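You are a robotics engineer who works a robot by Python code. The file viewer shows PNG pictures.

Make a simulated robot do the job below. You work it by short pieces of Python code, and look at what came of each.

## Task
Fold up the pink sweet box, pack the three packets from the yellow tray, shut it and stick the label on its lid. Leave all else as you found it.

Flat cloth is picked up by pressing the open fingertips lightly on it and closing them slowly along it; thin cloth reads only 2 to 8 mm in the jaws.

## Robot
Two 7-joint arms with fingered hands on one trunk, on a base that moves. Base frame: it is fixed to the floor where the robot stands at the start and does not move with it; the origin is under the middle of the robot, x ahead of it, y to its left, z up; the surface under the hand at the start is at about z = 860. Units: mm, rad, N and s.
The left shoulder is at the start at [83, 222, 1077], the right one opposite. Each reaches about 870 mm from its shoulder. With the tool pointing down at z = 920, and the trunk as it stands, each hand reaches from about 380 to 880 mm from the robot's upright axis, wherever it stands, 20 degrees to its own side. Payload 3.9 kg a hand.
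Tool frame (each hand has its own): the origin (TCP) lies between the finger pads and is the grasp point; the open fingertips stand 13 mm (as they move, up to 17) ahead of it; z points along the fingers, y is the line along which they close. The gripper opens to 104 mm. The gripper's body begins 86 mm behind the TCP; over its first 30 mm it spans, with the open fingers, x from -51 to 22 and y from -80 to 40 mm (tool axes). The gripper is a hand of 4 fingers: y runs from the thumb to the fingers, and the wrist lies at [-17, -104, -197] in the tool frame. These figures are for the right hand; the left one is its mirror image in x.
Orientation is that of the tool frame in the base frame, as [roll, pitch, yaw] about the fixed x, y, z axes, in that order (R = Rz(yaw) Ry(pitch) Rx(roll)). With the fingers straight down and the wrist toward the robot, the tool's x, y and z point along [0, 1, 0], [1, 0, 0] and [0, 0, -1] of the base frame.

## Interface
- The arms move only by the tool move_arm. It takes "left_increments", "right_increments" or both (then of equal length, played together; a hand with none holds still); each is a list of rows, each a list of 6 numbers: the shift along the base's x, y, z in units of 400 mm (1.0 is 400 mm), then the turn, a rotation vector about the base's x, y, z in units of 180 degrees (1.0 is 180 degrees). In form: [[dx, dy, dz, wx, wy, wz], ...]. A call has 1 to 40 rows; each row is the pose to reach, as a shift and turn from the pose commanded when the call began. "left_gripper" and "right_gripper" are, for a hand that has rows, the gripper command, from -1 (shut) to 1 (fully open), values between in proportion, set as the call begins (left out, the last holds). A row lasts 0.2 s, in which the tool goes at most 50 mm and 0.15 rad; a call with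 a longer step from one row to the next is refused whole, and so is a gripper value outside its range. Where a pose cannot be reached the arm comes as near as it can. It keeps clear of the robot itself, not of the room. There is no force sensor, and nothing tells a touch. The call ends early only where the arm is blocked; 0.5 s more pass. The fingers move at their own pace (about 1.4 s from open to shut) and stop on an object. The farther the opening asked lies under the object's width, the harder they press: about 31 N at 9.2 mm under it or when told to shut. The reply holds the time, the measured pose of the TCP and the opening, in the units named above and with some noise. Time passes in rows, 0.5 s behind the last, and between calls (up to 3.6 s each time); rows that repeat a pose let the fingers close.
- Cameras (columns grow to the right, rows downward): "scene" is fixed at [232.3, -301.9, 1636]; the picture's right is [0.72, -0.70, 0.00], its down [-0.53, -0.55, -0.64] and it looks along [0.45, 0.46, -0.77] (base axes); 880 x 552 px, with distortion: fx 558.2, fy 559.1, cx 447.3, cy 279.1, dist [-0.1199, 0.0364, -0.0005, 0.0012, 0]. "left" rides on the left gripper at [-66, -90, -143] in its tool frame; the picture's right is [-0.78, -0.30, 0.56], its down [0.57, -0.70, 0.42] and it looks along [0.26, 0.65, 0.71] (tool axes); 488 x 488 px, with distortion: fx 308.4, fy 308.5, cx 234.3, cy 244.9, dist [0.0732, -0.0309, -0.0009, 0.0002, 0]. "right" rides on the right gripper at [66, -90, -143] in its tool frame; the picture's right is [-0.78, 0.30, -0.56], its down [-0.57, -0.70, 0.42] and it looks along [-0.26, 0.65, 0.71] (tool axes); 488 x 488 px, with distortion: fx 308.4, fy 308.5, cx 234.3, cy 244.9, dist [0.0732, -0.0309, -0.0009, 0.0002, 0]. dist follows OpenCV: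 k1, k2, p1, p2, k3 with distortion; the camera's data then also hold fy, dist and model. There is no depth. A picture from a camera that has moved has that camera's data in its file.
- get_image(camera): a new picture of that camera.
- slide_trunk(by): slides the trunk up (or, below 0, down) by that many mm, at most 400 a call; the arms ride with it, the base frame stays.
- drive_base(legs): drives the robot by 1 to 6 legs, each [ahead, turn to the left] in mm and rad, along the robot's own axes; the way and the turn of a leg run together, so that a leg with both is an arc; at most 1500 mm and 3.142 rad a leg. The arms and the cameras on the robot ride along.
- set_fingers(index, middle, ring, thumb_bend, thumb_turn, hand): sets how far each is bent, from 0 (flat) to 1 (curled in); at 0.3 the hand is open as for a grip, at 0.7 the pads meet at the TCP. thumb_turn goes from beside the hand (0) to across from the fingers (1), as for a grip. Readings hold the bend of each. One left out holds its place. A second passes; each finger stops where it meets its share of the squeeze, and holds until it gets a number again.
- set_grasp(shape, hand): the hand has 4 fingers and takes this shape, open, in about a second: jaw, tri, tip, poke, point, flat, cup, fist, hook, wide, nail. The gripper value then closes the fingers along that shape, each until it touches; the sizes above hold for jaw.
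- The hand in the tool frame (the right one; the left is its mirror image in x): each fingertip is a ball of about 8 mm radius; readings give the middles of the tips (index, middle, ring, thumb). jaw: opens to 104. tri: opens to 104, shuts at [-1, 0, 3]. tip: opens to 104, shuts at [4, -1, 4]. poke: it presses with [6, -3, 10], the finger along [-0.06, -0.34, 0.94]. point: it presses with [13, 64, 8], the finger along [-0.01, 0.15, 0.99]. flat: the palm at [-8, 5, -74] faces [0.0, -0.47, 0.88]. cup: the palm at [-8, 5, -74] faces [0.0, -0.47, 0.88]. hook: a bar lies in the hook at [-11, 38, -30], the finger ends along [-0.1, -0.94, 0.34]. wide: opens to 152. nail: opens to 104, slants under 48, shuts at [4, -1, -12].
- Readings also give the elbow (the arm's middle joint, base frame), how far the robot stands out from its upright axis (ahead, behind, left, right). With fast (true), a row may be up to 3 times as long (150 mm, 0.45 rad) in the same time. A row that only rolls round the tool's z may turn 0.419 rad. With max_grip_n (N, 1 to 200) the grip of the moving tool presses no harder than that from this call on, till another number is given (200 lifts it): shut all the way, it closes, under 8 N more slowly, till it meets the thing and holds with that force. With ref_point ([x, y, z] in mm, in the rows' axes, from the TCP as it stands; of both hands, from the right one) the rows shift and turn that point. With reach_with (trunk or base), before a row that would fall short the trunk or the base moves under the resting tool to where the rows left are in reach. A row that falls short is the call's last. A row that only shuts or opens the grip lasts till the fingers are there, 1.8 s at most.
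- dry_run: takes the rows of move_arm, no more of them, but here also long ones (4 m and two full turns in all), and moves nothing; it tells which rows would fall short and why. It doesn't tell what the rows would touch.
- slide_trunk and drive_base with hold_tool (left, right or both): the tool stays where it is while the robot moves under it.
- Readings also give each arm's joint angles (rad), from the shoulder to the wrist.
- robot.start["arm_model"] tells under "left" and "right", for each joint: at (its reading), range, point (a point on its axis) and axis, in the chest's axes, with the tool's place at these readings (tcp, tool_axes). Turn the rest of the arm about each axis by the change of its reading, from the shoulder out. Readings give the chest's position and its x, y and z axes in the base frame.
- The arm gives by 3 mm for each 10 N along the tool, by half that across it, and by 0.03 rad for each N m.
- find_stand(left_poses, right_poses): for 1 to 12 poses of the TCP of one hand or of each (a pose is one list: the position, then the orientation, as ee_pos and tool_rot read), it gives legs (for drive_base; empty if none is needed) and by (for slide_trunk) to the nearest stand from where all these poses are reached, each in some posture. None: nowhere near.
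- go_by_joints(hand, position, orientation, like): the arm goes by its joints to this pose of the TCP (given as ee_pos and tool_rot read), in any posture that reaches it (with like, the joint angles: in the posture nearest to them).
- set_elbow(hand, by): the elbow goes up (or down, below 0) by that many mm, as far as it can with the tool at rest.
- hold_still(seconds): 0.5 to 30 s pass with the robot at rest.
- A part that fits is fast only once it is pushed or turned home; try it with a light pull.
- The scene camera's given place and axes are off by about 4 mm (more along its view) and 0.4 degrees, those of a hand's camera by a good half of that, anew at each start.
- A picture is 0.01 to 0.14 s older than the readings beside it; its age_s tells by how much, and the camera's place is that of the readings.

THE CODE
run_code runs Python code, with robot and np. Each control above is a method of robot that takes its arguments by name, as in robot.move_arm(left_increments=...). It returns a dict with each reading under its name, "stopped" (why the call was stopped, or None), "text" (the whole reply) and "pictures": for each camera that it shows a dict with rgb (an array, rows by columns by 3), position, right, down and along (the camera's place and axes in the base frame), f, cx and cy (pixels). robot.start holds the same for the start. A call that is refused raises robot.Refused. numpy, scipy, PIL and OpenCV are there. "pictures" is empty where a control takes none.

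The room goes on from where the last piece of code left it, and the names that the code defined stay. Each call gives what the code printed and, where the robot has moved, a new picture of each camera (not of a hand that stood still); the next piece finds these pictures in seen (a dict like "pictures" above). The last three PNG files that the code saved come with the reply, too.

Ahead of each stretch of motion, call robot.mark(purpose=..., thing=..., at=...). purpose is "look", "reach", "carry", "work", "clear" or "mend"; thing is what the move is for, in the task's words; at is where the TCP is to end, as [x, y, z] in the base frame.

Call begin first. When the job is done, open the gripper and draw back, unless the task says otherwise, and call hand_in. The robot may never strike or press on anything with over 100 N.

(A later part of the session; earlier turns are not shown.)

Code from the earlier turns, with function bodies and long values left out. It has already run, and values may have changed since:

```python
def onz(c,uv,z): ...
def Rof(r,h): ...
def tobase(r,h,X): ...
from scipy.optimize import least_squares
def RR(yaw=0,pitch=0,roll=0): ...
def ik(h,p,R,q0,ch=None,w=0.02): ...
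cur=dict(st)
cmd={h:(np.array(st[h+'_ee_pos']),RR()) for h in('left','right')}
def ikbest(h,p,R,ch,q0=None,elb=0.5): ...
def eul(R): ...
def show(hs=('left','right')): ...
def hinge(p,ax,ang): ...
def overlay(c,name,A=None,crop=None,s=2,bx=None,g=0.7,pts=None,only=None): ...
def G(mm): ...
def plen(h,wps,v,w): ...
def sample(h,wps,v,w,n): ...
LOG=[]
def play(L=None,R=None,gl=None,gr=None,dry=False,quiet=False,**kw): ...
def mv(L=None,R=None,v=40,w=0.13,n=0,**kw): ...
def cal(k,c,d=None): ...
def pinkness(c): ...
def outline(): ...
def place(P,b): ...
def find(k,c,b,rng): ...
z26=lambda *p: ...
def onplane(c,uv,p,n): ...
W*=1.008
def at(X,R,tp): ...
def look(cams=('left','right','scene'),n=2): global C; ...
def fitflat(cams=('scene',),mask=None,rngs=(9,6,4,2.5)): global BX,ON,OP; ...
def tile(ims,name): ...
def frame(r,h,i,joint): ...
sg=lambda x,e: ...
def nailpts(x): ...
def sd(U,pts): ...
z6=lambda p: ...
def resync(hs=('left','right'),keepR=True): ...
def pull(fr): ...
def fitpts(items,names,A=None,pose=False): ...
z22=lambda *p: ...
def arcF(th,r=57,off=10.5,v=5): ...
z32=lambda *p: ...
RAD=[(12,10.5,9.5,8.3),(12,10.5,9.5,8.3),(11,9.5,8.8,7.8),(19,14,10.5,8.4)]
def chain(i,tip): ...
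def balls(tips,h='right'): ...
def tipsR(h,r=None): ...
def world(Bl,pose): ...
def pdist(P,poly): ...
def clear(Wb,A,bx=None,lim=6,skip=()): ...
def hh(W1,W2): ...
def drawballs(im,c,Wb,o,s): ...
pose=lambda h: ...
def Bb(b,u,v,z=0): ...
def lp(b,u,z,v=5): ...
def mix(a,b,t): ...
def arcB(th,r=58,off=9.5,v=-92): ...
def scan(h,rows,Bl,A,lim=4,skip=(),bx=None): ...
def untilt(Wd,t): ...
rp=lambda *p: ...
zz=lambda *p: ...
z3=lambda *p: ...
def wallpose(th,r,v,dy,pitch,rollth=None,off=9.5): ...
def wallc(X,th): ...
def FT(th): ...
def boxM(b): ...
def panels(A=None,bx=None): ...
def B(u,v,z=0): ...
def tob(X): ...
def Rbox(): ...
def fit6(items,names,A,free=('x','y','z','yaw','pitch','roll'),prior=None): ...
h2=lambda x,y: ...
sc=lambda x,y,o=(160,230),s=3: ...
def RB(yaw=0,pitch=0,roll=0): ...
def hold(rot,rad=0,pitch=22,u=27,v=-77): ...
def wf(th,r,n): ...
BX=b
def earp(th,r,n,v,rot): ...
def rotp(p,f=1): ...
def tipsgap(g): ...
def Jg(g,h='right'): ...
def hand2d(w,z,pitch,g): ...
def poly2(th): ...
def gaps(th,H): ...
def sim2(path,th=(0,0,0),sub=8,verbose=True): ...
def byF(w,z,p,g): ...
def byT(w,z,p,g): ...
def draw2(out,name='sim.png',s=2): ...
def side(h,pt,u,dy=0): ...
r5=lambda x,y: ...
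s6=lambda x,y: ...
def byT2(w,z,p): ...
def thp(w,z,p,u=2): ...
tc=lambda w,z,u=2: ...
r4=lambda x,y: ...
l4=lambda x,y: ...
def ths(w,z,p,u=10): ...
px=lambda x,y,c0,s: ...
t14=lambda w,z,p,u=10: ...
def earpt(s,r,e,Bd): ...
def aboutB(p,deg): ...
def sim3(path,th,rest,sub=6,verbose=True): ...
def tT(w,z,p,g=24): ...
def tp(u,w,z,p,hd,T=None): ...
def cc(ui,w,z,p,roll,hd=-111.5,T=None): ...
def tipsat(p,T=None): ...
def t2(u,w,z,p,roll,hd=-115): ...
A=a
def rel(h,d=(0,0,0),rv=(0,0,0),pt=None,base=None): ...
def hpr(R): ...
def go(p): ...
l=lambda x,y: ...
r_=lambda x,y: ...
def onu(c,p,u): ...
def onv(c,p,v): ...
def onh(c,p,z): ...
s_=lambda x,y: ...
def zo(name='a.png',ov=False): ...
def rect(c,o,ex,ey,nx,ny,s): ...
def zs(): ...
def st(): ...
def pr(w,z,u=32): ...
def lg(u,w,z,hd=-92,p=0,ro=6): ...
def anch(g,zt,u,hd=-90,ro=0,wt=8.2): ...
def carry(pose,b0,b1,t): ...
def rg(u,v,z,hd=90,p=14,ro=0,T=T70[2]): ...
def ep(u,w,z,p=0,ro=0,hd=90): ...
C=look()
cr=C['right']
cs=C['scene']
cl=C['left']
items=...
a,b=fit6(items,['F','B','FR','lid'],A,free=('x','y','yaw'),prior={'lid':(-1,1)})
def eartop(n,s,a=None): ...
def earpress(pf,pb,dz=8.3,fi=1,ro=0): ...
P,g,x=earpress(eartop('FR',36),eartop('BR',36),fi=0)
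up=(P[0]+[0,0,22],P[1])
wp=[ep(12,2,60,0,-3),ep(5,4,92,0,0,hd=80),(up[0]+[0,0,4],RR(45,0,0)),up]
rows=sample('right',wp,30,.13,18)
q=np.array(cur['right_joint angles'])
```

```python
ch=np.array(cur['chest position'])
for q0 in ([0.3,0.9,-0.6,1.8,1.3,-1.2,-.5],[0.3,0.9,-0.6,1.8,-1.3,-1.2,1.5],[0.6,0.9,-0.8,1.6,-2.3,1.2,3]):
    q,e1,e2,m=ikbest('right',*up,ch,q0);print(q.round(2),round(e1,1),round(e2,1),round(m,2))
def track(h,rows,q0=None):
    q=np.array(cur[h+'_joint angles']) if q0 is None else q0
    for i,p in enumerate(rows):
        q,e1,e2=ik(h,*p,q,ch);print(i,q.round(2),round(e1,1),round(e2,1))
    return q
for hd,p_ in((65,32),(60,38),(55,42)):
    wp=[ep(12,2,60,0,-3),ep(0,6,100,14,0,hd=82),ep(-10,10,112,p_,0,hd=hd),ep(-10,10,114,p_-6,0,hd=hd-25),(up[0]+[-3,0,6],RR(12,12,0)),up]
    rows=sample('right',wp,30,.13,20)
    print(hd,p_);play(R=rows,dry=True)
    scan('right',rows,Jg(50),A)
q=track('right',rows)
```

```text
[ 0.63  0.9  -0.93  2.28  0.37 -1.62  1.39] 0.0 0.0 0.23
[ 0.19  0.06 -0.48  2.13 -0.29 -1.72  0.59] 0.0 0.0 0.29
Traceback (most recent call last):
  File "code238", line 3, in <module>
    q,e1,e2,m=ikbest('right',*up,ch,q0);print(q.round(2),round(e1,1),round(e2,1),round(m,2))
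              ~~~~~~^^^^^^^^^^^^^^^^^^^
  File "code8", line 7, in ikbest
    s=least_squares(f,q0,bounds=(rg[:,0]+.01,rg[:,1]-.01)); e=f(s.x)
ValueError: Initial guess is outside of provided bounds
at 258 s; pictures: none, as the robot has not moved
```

```python
def track(h,rows,q0=None,pr_=True):
    q=np.array(cur[h+'_joint angles']) if q0 is None else q0
    for i,p in enumerate(rows):
        q,e1,e2=ik(h,*p,q,ch)
        if pr_: print(i,q.round(2),round(e1,1),round(e2,1))
    return q
for hd,p_ in((65,32),(60,38),(55,42)):
    wp=[ep(12,2,60,0,-3),ep(0,6,100,14,0,hd=82),ep(-10,10,112,p_,0,hd=hd),ep(-10,10,114,p_-6,0,hd=hd-25),(up[0]+[-3,0,6],RR(12,12,0)),up]
    rows=sample('right',wp,30,.13,20)
    print(hd,p_);play(R=rows,dry=True)
    scan('right',rows,Jg(50),A)
    if hd==60: q=track('right',rows)
```

```text
65 32
every row is in reach
60 38
every row is in reach
0 [ 0.71  0.93 -0.79  1.55 -1.49  1.1   2.1 ] 0.0 0.0
1 [ 0.68  0.96 -0.74  1.58 -1.43  1.1   2.12] 0.0 0.0
2 [ 0.6   1.   -0.67  1.63 -1.35  1.05  2.12] 0.0 0.0
3 [ 0.52  1.02 -0.6   1.68 -1.29  1.    2.12] 0.0 0.0
4 [ 0.41  1.03 -0.54  1.74 -1.27  0.89  2.11] 0.0 0.0
5 [ 0.3   1.02 -0.47  1.79 -1.25  0.79  2.09] 0.0 0.0
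6 [ 0.19  1.   -0.42  1.84 -1.23  0.69  2.07] 0.0 0.0
7 [ 0.09  0.96 -0.36  1.89 -1.22  0.6   2.03] 0.0 0.0
8 [ 0.01  0.94 -0.34  1.94 -1.23  0.5   2.04] 0.0 0.0
9 [ 0.03  1.05 -0.39  2.   -1.4   0.34  2.31] 0.0 0.0
10 [-0.02  0.96 -0.26  2.07 -1.86  0.43  2.76] 0.0 0.1
11 [-0.07  0.8  -0.16  2.16 -2.19  0.6   2.99] 0.0 0.0
12 [-0.1   0.54 -0.07  2.22 -2.4   0.83  2.99] 0.0 0.0
13 [-0.08  0.35 -0.03  2.25 -2.56  1.04  2.99] 0.0 0.0
14 [-0.05  0.19 -0.01  2.27 -2.73  1.22  2.99] 0.0 0.0
15 [-0.01  0.09 -0.    2.27 -2.85  1.36  2.99] 0.4 1.2
16 [ 0.03  0.05  0.03  2.24 -2.85  1.43  2.99] 2.1 6.2
17 [ 0.04  0.01  0.07  2.22 -2.85  1.46  2.99] 3.9 11.5
18 [ 0.04 -0.03  0.1   2.21 -2.85  1.48  2.99] 5.7 16.9
19 [ 0.04 -0.08  0.13  2.19 -2.85  1.5   2.99] 7.5 22.3
55 42
every row is in reach
at 258 s; pictures: scene
```

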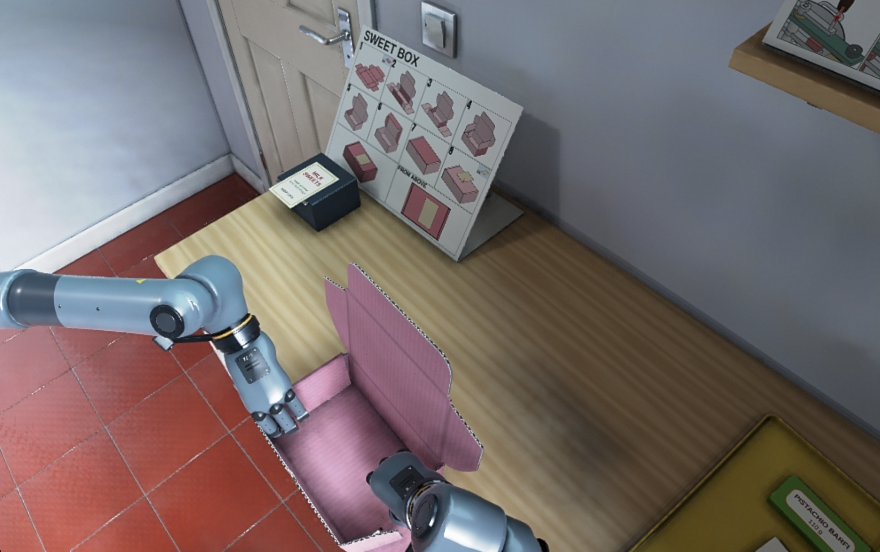

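```python
hd,p_=60,38
wp=[ep(15,-1,24,0,-5),ep(13,2,60,0,-3),ep(0,6,100,14,0,hd=82),ep(-10,10,112,p_,0,hd=hd),ep(-10,10,114,p_-6,0,hd=hd-25),(up[0]+[-3,0,6],RR(12,12,0)),up]
rows=[ep(15,-2,21.5,0,-5)]+sample('right',wp,30,.13,20)
scan('right',rows[2:],Jg(78),A)
if play(R=rows,dry=True):
    robot.mark(purpose='reach',thing='both right ears of the sweet box',at=[float(v) for v in up[0]])
    play(R=rows,gr=78.6,max_grip_n=200);st()
    C=look()
    overlay(C['right'],'a.png',A,s=2,pts=tobase(cur,'right',cur['right_fingertips']))
    overlay(C['scene'],'b.png',A,crop=(220,240,560,552),s=3)
```

```text
every row is in reach
t 263.9 stopped None chest [-177.5, 1.8, 1220.0]
right [335.9, -110.0, 965.7] err [-0.6  1.6  1.3] [-0.    -0.002 -0.003] gap 79.8 jaw q [0.78, 1.02, -1.08, 2.31, 0.46, -1.56, 1.53]
    tips [[10.7, 45.7, 4.0], [-11.5, 47.8, 4.6], [-34.1, 47.7, 0.3], [0.1, -47.8, 3.0]] bend [0.4, 0.4, 0.4, 0.39, 0.99]
    base [[382.8, -106.4, 963.6], [381.5, -128.7, 963.0], [377.8, -151.0, 967.3], [288.8, -102.7, 960.8]]
L [[-63.1, -20.2, 18.5], [-43.7, -18.9, 22.1], [-24.0, -19.3, 27.0], [-52.6, 7.5, 21.7]] 
R [[45.0, -235.5, 101.2], [45.5, -257.8, 100.6], [43.6, -280.3, 104.9], [-49.0, -239.3, 98.4]]
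at 264 s; pictures: scene, right, a.png, b.png
```

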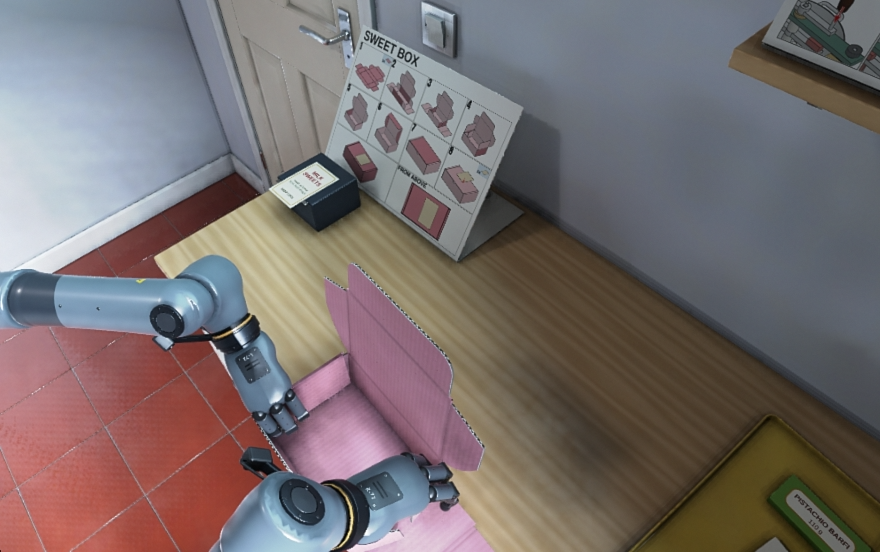

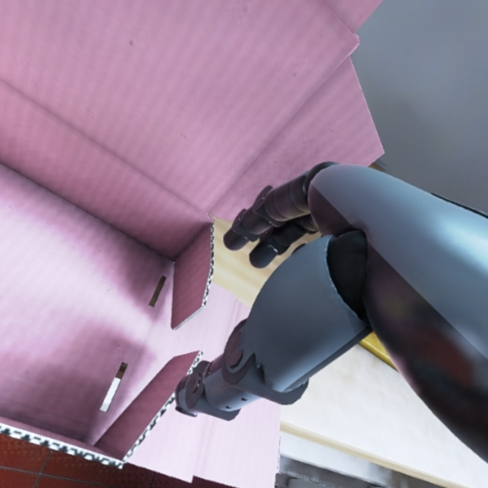

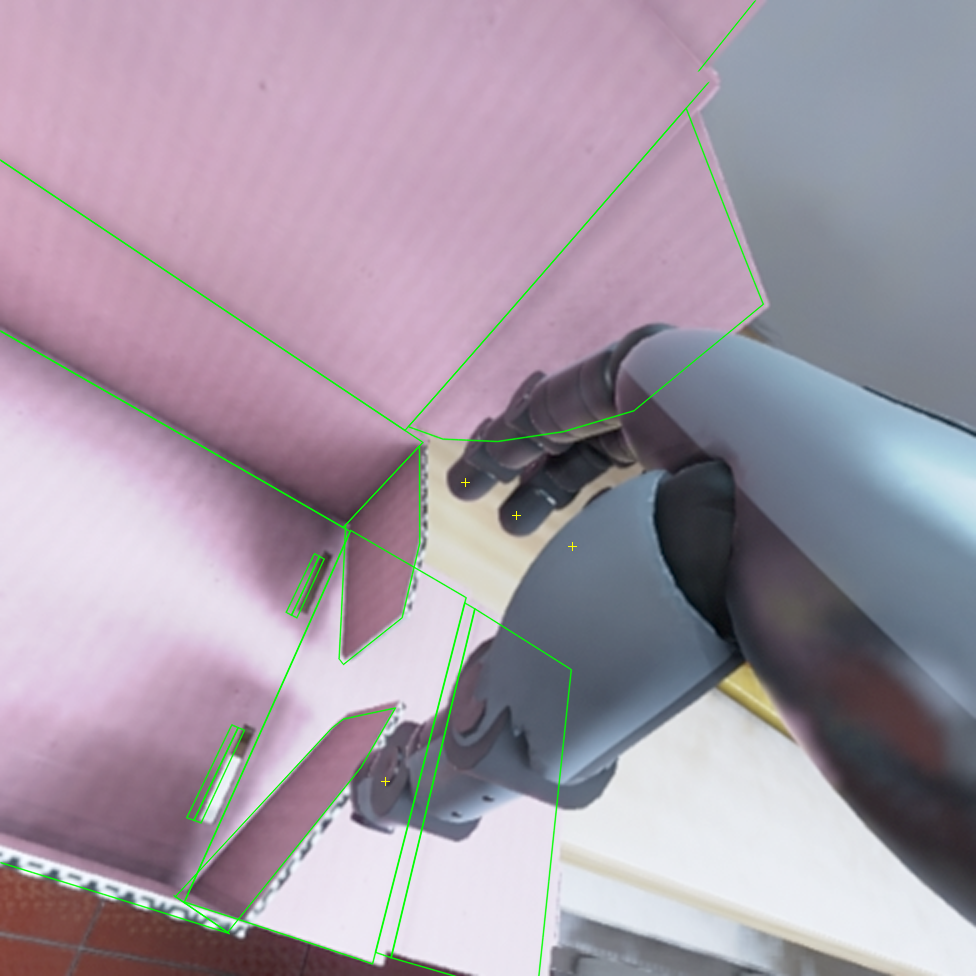

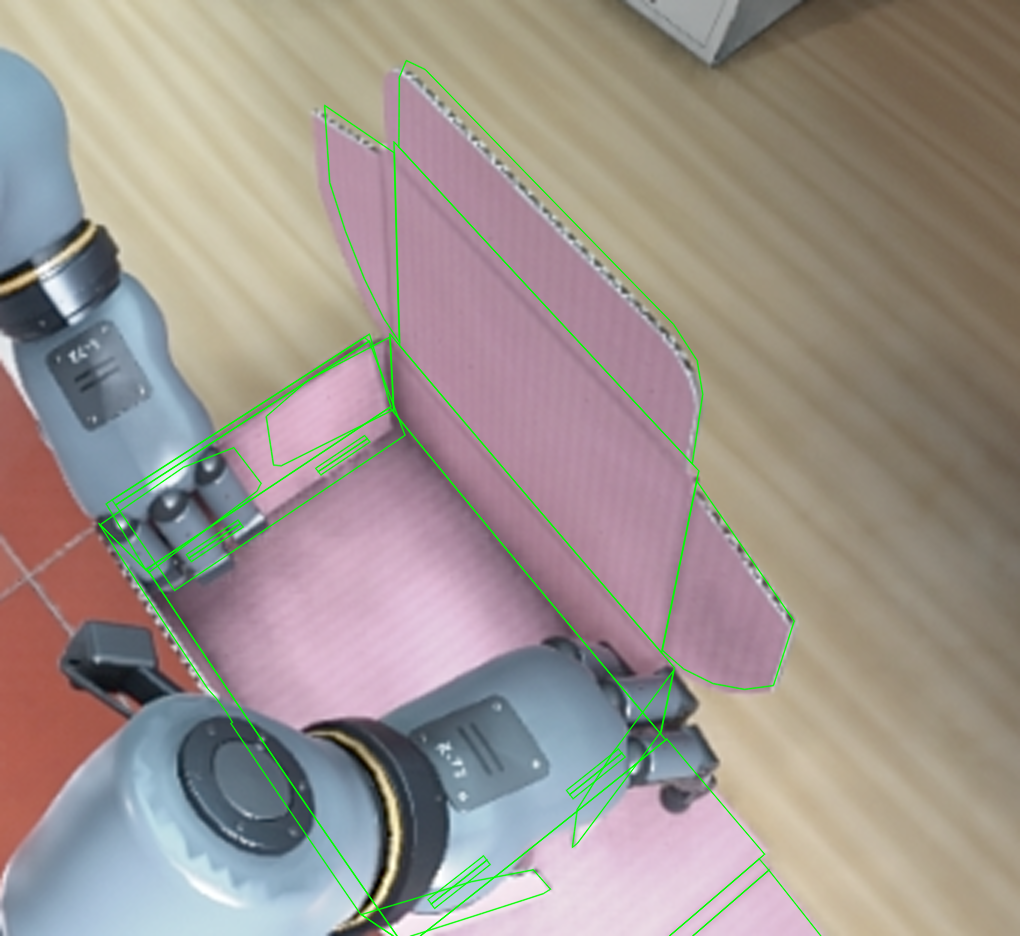

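```python
C=look(('right',),4);cr=C['right']
overlay(cr,'a.png',None,crop=(130,190,290,350),s=7,pts=tobase(cur,'right',cur['right_fingertips']),g=1)
overlay(cr,'b.png',None,crop=(70,330,250,488),s=7,pts=tobase(cur,'right',cur['right_fingertips']),g=1)
```

```text
at 264 s; pictures: a.png, b.png
```

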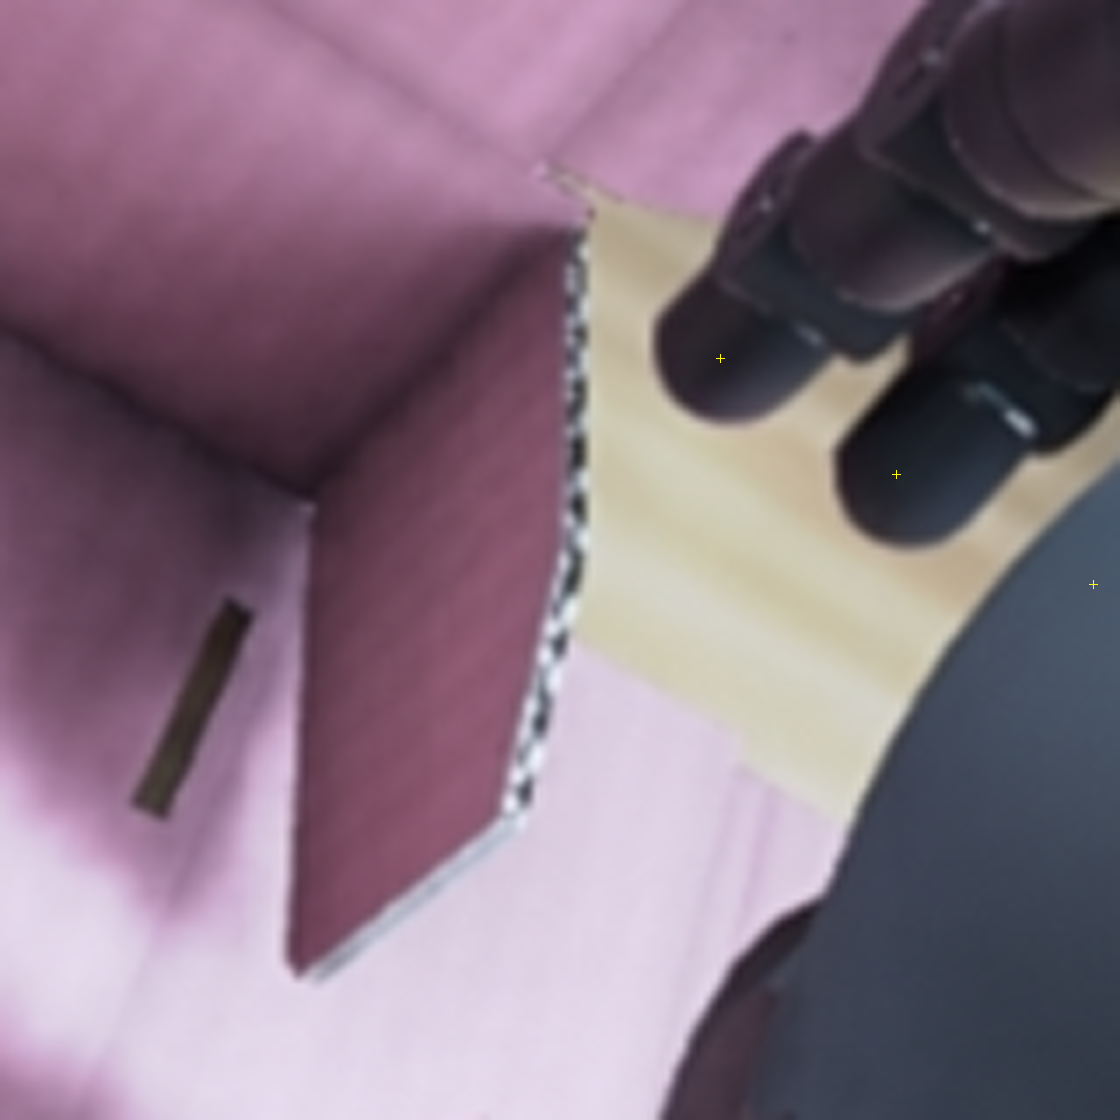

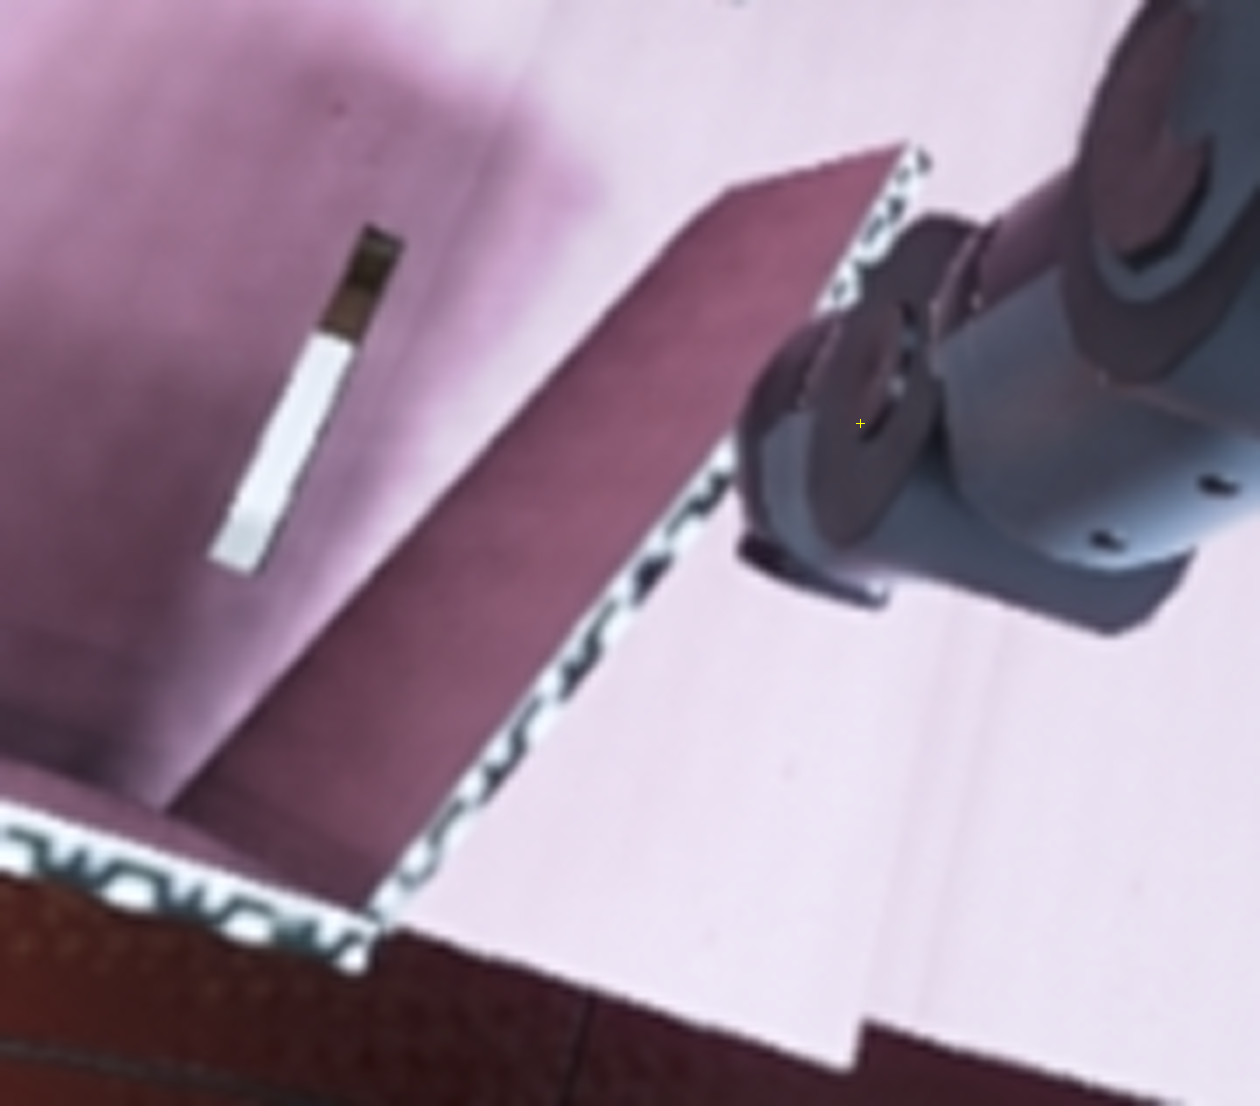

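```python
pa=lambda x,y:px(x,y,(130,190),7);pb_=lambda x,y:px(x,y,(70,330),7)
items=[(cr,'BR',5,pa(578,232)),(cr,'BR',4,pa(573,562)),(cr,'BR',3,pa(515,815)),(cr,'BR',2,pa(312,975)),(cr,'FR',3,pb_(915,150)),(cr,'FR',5,pb_(372,925)),(cr,'FR',0,pb_(168,812)),(cr,'BR',0,pa(316,505)),
(cr,'R1',1,pb_(855,1068)),(cr,'R1',2,pa(745,745)),(cr,'slotR1',1,pa(0,0))][:-1]
a,b=fit6(items,['F','B','FR','BR'],A,free=('x','y','yaw'),prior={'F':(83,.5),'B':(82.7,.5)})
for k in (a,): 
    P=panels(a,b)
    for n in('FR','BR'): print(n,(P[n][5]+(P[n][4]-P[n][5])*36/46).round(1))
print(tobase(cur,'right',cur['right_fingertips']).round(1))
# direct: rays of ball centres
for nm,p in (('index',pa(728,350)),('middle',pa(908,475))):
    print(nm,onz(cr,p,963.3))
print(onz(cr,pa(575,480),862.4+67.4), onz(cr,pb_(730,455),862.4+67))
```

```text
{'F': 83.2, 'B': 82.3, 'FR': 67.9, 'BR': 75.3} {'x': 348.6, 'y': 13.9, 'z': 862.4, 'yaw': -4.2, 'pitch': 0.0, 'roll': 0.0} res [0.6 0.6 0.7 1.6 0.6 0.4 0.5 0.5 3.9 1.7]
FR [ 291.4 -107.3  929.6]
BR [ 387.4 -109.9  930.2]
[[ 382.8 -106.4  963.6]
 [ 381.5 -128.7  963. ]
 [ 377.8 -151.   967.3]
 [ 288.8 -102.7  960.8]]
index [[ 384.48406906 -107.27217262  963.3       ]]
middle [[ 381.944665   -129.88545333  963.3       ]]
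[[ 387.80281333 -109.74239104  929.8       ]] [[ 291.7405295  -107.44171771  929.4       ]]
at 264 s; pictures: none, as the robot has not moved
```

```python
BX.update(x=348.0,y=15.4,yaw=-4.4);A.update(FR=67.9,BR=75.3,F=83.1,B=82.5)
Tn=np.array(cur['right_fingertips'],float)
pf=np.array([291.2,-106.5,929.6]);pb2=np.array([385.4,-108.9,930.2])
Tn=np.array([[10.6,46.5,4.5],[-11.3,47.6,4.8],[-34,47.6,.5],[0,-47.8,3.]])
x=least_squares(lambda x:RR(x[0],x[1],0)@(Tn[0]-Tn[3])-(pb2-pf),[0,0]).x;print(x)
Pland=at(pf+[0,0,8.3],RR(x[0],x[1],0),Tn[3])
robot.mark(purpose='reach',thing='both right ears of the sweet box',at=[float(v) for v in Pland[0]])
mv(R=[(Pland[0]+[0,-.5,2.5],Pland[1])],v=10,n=3);st()
C=look(('right',),3);cr=C['right']
overlay(cr,'a.png',None,crop=(110,190,310,470),s=4,pts=tobase(cur,'right',cur['right_fingertips']),g=1)
```

```text
[-7.87231215  1.27842343]
t 264.8 stopped None chest [-177.6, 1.7, 1220.0]
right [338.3, -113.6, 944.6] err [-0.2 -0.1  0.1] [ 0.001 -0.003 -0.006] gap 79.8 jaw q [0.75, 1.02, -1.09, 2.28, 0.43, -1.51, 1.52]
    tips [[10.7, 45.7, 4.0], [-11.5, 47.8, 4.6], [-34.1, 47.7, 0.3], [0.1, -47.8, 3.0]] bend [0.4, 0.4, 0.4, 0.39, 0.99]
    base [[385.1, -109.6, 941.8], [384.1, -131.8, 941.2], [380.6, -154.2, 945.5], [291.1, -106.7, 940.4]]
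L [[-63.4, -18.6, 18.4], [-44.0, -17.4, 22.0], [-24.3, -17.9, 26.9], [-52.8, 9.0, 21.6]] 
R [[46.6, -237.2, 79.4], [47.3, -259.4, 78.8], [45.5, -282.0, 83.1], [-47.4, -241.5, 78.0]]
at 265 s; pictures: scene, right, a.png
```

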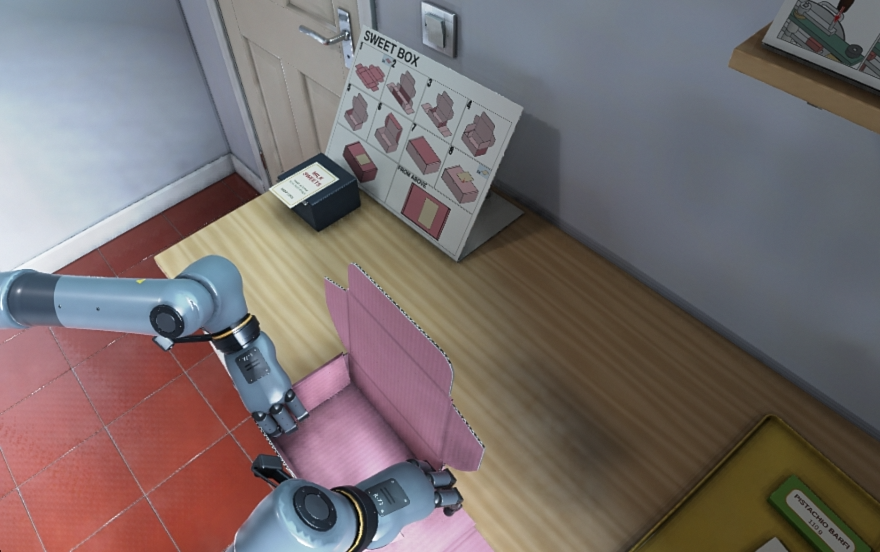

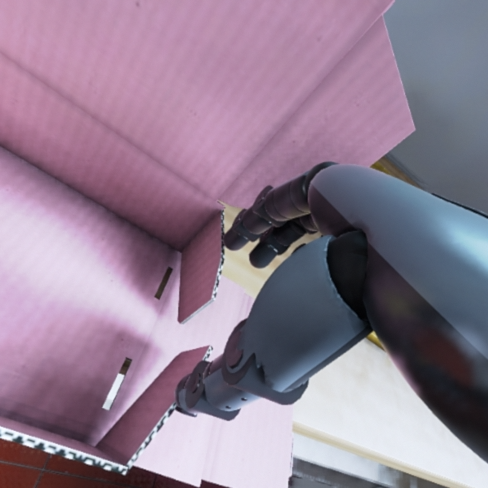

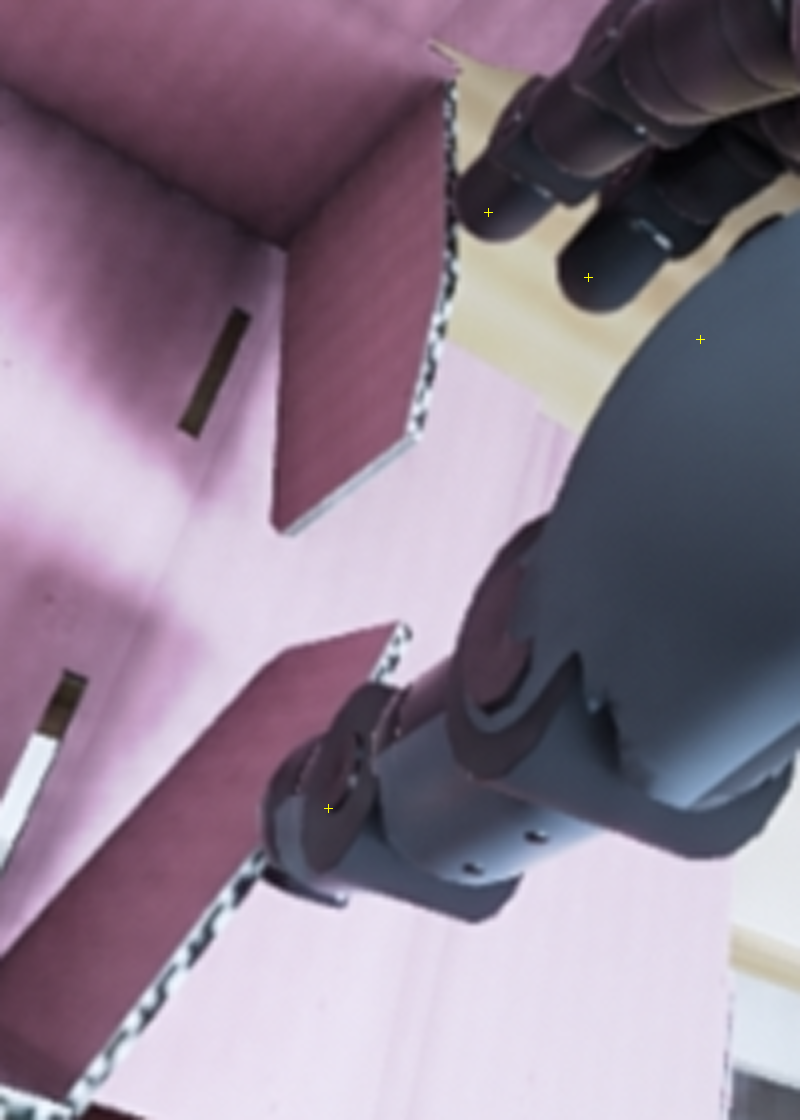

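```python
pc=lambda x,y:px(x,y,(110,190),4)
print('back edge',onz(cr,pc(451,170),930),onz(cr,pc(450,260),930.2))
print('front edge',onz(cr,pc(150,985),929),onz(cr,pc(245,872),929.4))
print('index',onz(cr,pc(493,207),941.8))
o=robot.get_image(camera='right');print(type(o), cr['raw']['position'], pose('right')[0]+pose('right')[1]@[66,-90,-143])
```

```text
back edge [[ 399.94295002 -106.42092556  930.        ]] [[ 381.37685156 -110.30043157  930.2       ]]
front edge [[271.17384092 -95.64247661 929.        ]] [[ 284.17969902 -103.03679219  929.4       ]]
index [[ 386.64354211 -110.36322008  941.8       ]]
<class 'dict'> [ 255.3  -34.5 1088. ] [ 255.07419096  -35.00312818 1085.31601348]
at 265 s; pictures: none, as the robot has not moved
```

```python
Pl2=at(pf+[0,-.2,8.3],RR(x[0]+.7,x[1]-.4,0),Tn[3])
robot.mark(purpose='work',thing='press both right ears to hold the front and back walls',at=[float(v) for v in Pl2[0]])
play(R=[(Pl2[0]+[0,0,dz],Pl2[1]) for dz in(0,-2,-4)]);st()
C=look(('right',),3);cr=C['right']
overlay(cr,'a.png',None,crop=(110,190,310,470),s=4,pts=tobase(cur,'right',cur['right_fingertips']),g=1)
```

```text
t 265.8 stopped None chest [-177.9, 1.7, 1220.1]
right [338.5, -112.1, 940.3] err [-0.1  0.6  2.7] [-0.002  0.001 -0.002] gap 79.9 jaw q [0.75, 1.01, -1.1, 2.26, 0.44, -1.49, 1.5]
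    tips [[10.7, 45.7, 4.0], [-11.5, 47.8, 4.6], [-34.1, 47.7, 0.3], [0.2, -49.1, 3.0]] bend [0.4, 0.4, 0.4, 0.39, 0.99]
    base [[385.2, -107.3, 936.9], [384.5, -129.6, 936.4], [381.5, -152.0, 940.8], [289.9, -105.7, 936.6]]
L [[-63.6, -18.7, 18.6], [-44.1, -17.5, 22.3], [-24.5, -18.0, 27.2], [-53.6, 8.1, 22.2]] 
R [[46.5, -234.9, 74.5], [47.5, -257.1, 74.0], [46.2, -279.7, 78.4], [-48.7, -240.6, 74.2]]
at 266 s; pictures: scene, right, a.png
```

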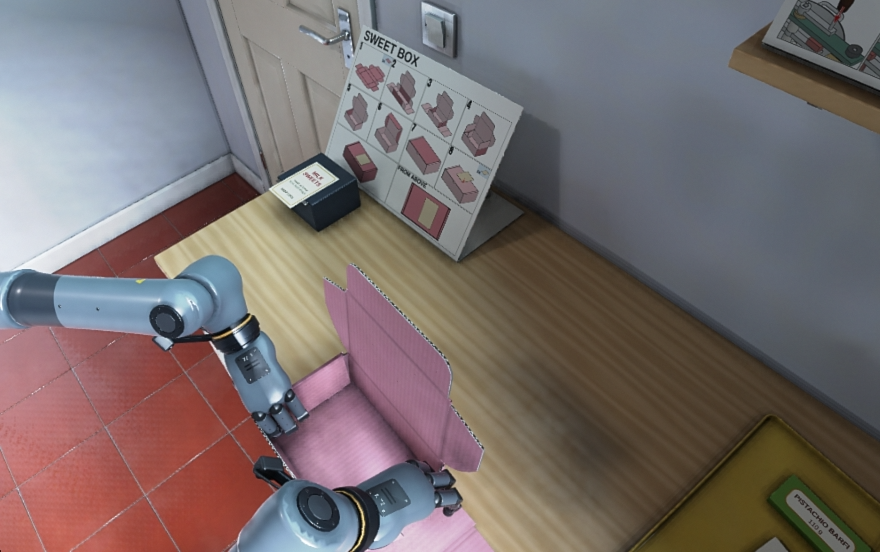

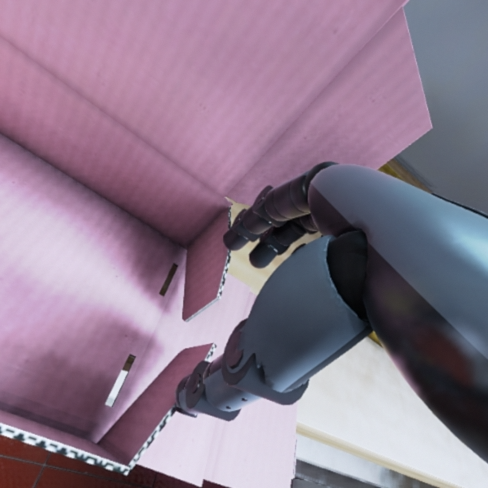

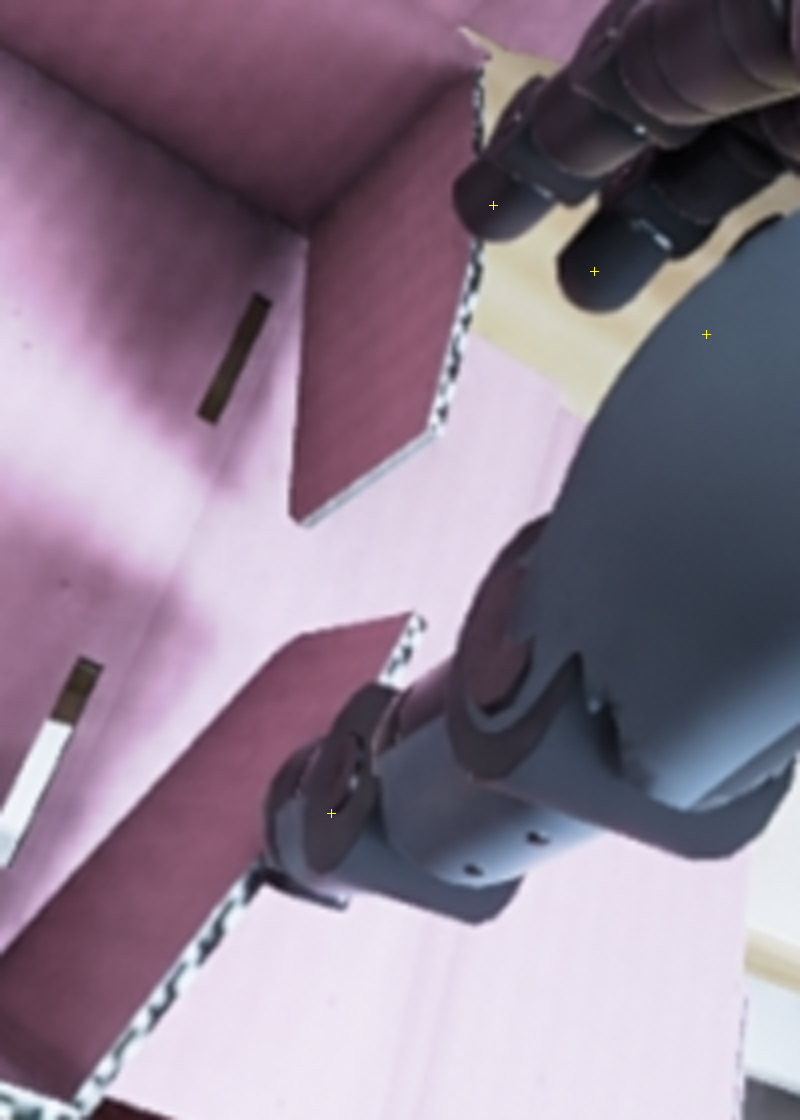

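```python
print(tipsgap(15), tob(cmd['left'][0]), hpr(Rbox().T@cmd['left'][1]))
def lt(u,wt,zt,p,g,hd=-90,ro=0):
    T=tipsgap(g)*[-1,1,1]; return at(B(u,W+wt,zt),RB(hd,p,ro),T[3])
wp=[lt(-50,8.6,28,0,15,-92,5),lt(-42,8.6,46,6,15,-91,3),lt(-30,8.6,58,20,15),lt(-18,8.6,62,40,15),lt(-10,8.6,60,58,15)]
rows=sample('left',wp,12,.1,14)
for p in rows: print((tob(p[0]+(tipsgap(15)*[-1,1,1])@p[1].T)-[0,W,0])[[1,3]].round(1).tolist())
scan('left',rows,Jg(15,'left'),A,skip=('L3','L2','FL','BL'),lim=3)
play(L=rows,dry=True)
```

```text
[[  7.72115385  15.375        4.375     ]
 [-11.          15.375        4.375     ]
 [-30.72115385  15.375        0.375     ]
 [  0.         -16.375        3.        ]] [[-53.3 115.2  24.5]] (np.float64(-91.45802196017922), np.float64(-0.0), np.float64(5.999999999999996))
[[-40.1, -23.4, 27.5], [-50.0, 8.8, 27.9]]
[[-36.2, -23.4, 37.3], [-46.3, 8.6, 36.3]]
[[-32.2, -23.3, 47.2], [-42.5, 8.6, 44.8]]
[[-28.0, -22.9, 54.0], [-38.5, 8.7, 49.4]]
[[-23.8, -22.4, 60.4], [-34.5, 8.7, 53.5]]
[[-19.5, -21.8, 66.9], [-30.4, 8.6, 57.5]]
[[-16.4, -20.8, 70.6], [-27.4, 8.7, 58.7]]
[[-13.5, -19.6, 73.9], [-24.5, 8.8, 59.7]]
[[-10.7, -18.3, 77.2], [-21.7, 8.8, 60.6]]
[[-7.8, -17.0, 80.5], [-18.8, 8.7, 61.7]]
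[[-5.4, -15.3, 82.4], [-16.4, 8.7, 61.5]]
[[-3.3, -13.4, 83.7], [-14.3, 8.7, 60.9]]
[[-1.1, -11.4, 85.0], [-12.1, 8.7, 60.4]]
[[1.0, -9.4, 86.2], [-10.0, 8.6, 60.0]]
left 0 {'L1': ('thumbT', -1.4)}
left 1 {'L1': ('thumbT', -1.8)}
left 2 {'L1': ('thumbT', -2.1)}
left 3 {'L1': ('thumbT', -2.1)}
left 4 {'L1': ('thumbT', -2.2)}
left 5 {'L1': ('thumbT', -2.4)}
left 6 {'L1': ('thumbT', -2.3)}
left 7 {'L1': ('thumbT', -2.3)}
left 8 {'L1': ('thumbT', -2.3)}
left 9 {'L1': ('thumbT', -2.5)}
left 10 {'L1': ('thumbT', -2.5)}
left 11 {'L1': ('thumbT', -2.4)}
left 12 {'L1': ('thumbT', -2.4)}
left 13 {'L1': ('thumbT', -2.5)}
every row is in reach
at 266 s; pictures: scene
```

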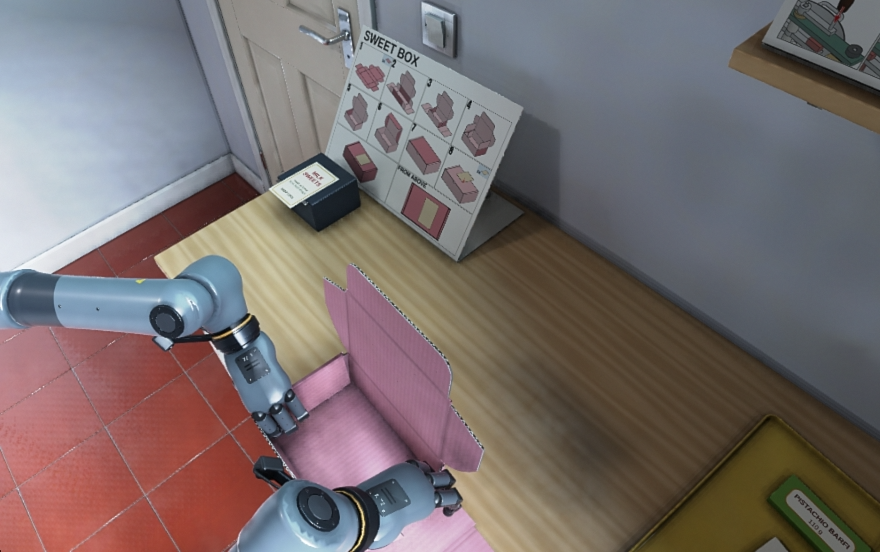

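```python
wp=[lt(-50,9.0,28,0,15,-92,5),lt(-42,9.2,46,6,15,-91,3),lt(-30,9.2,58,20,15),lt(-18,9.2,62,40,15),lt(-10,9.2,60,58,15)]
rows=[lg(-52.5,-4,24.5,-91.5,0,6)]+sample('left',wp,12,.1,13)
robot.mark(purpose='mend',thing='left inner wall of the sweet box: ease it off the ears',at=[float(v) for v in rows[-1][0]])
play(L=rows,gl=15,max_grip_n=200);show(['right']);st()
C=look()
overlay(C['right'],'a.png',A,s=2,only=['FR','BR','F','B'])
A.update(L2=45.,L3=62.,L1=90.)
overlay(C['scene'],'b.png',A,crop=(200,240,460,520),s=4,only=['L1','L2','L3','F','B'])
overlay(C['left'],'c.png',A,s=2,only=['L1','L2','L3','F','B'])
```

```text
t 269.0 stopped None chest [-177.3, -0.5, 1221.0]
left [346.0, 136.3, 932.5] err [-1.1  2.  -5.4] [ 0.055  0.008 -0.022] gap 13.1 jaw q [0.44, 0.69, -0.28, 1.3, 2.36, -1.51, -1.52]
    tips [[-8.2, 18.4, 4.2], [10.8, 14.5, 2.8], [31.3, 18.1, 0.0], [0.9, -21.5, 3.6]] bend [0.61, 0.65, 0.63, 0.68, 1.0]
    base [[336.6, 123.1, 945.3], [355.8, 124.7, 942.6], [376.3, 122.9, 946.9], [347.6, 145.6, 912.8]]
t 269.0 stopped None chest [-177.3, -0.5, 1221.0]
right [340.1, -111.6, 942.0] err [1.5 1.1 4.4] [ 0.001 -0.002 -0.005] gap 79.2 jaw q [0.75, 1.01, -1.1, 2.26, 0.44, -1.49, 1.5]
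    tips [[11.5, 46.2, 3.1], [-11.0, 48.6, 3.8], [-34.1, 47.7, 0.3], [1.3, -48.1, 2.9]] bend [0.4, 0.39, 0.4, 0.39, 0.98]
    base [[387.4, -106.2, 939.7], [386.9, -128.8, 939.0], [383.0, -151.6, 942.5], [292.6, -104.1, 938.3]]
L [[-19.6, -8.8, 82.9], [-0.6, -5.9, 80.2], [20.0, -6.1, 84.5], [-10.4, 14.4, 50.4]] 
R [[48.7, -233.6, 77.3], [49.9, -256.2, 76.6], [47.7, -279.2, 80.1], [-46.0, -238.8, 75.9]]
at 269 s; pictures: scene, left, a.png, b.png, c.png
```

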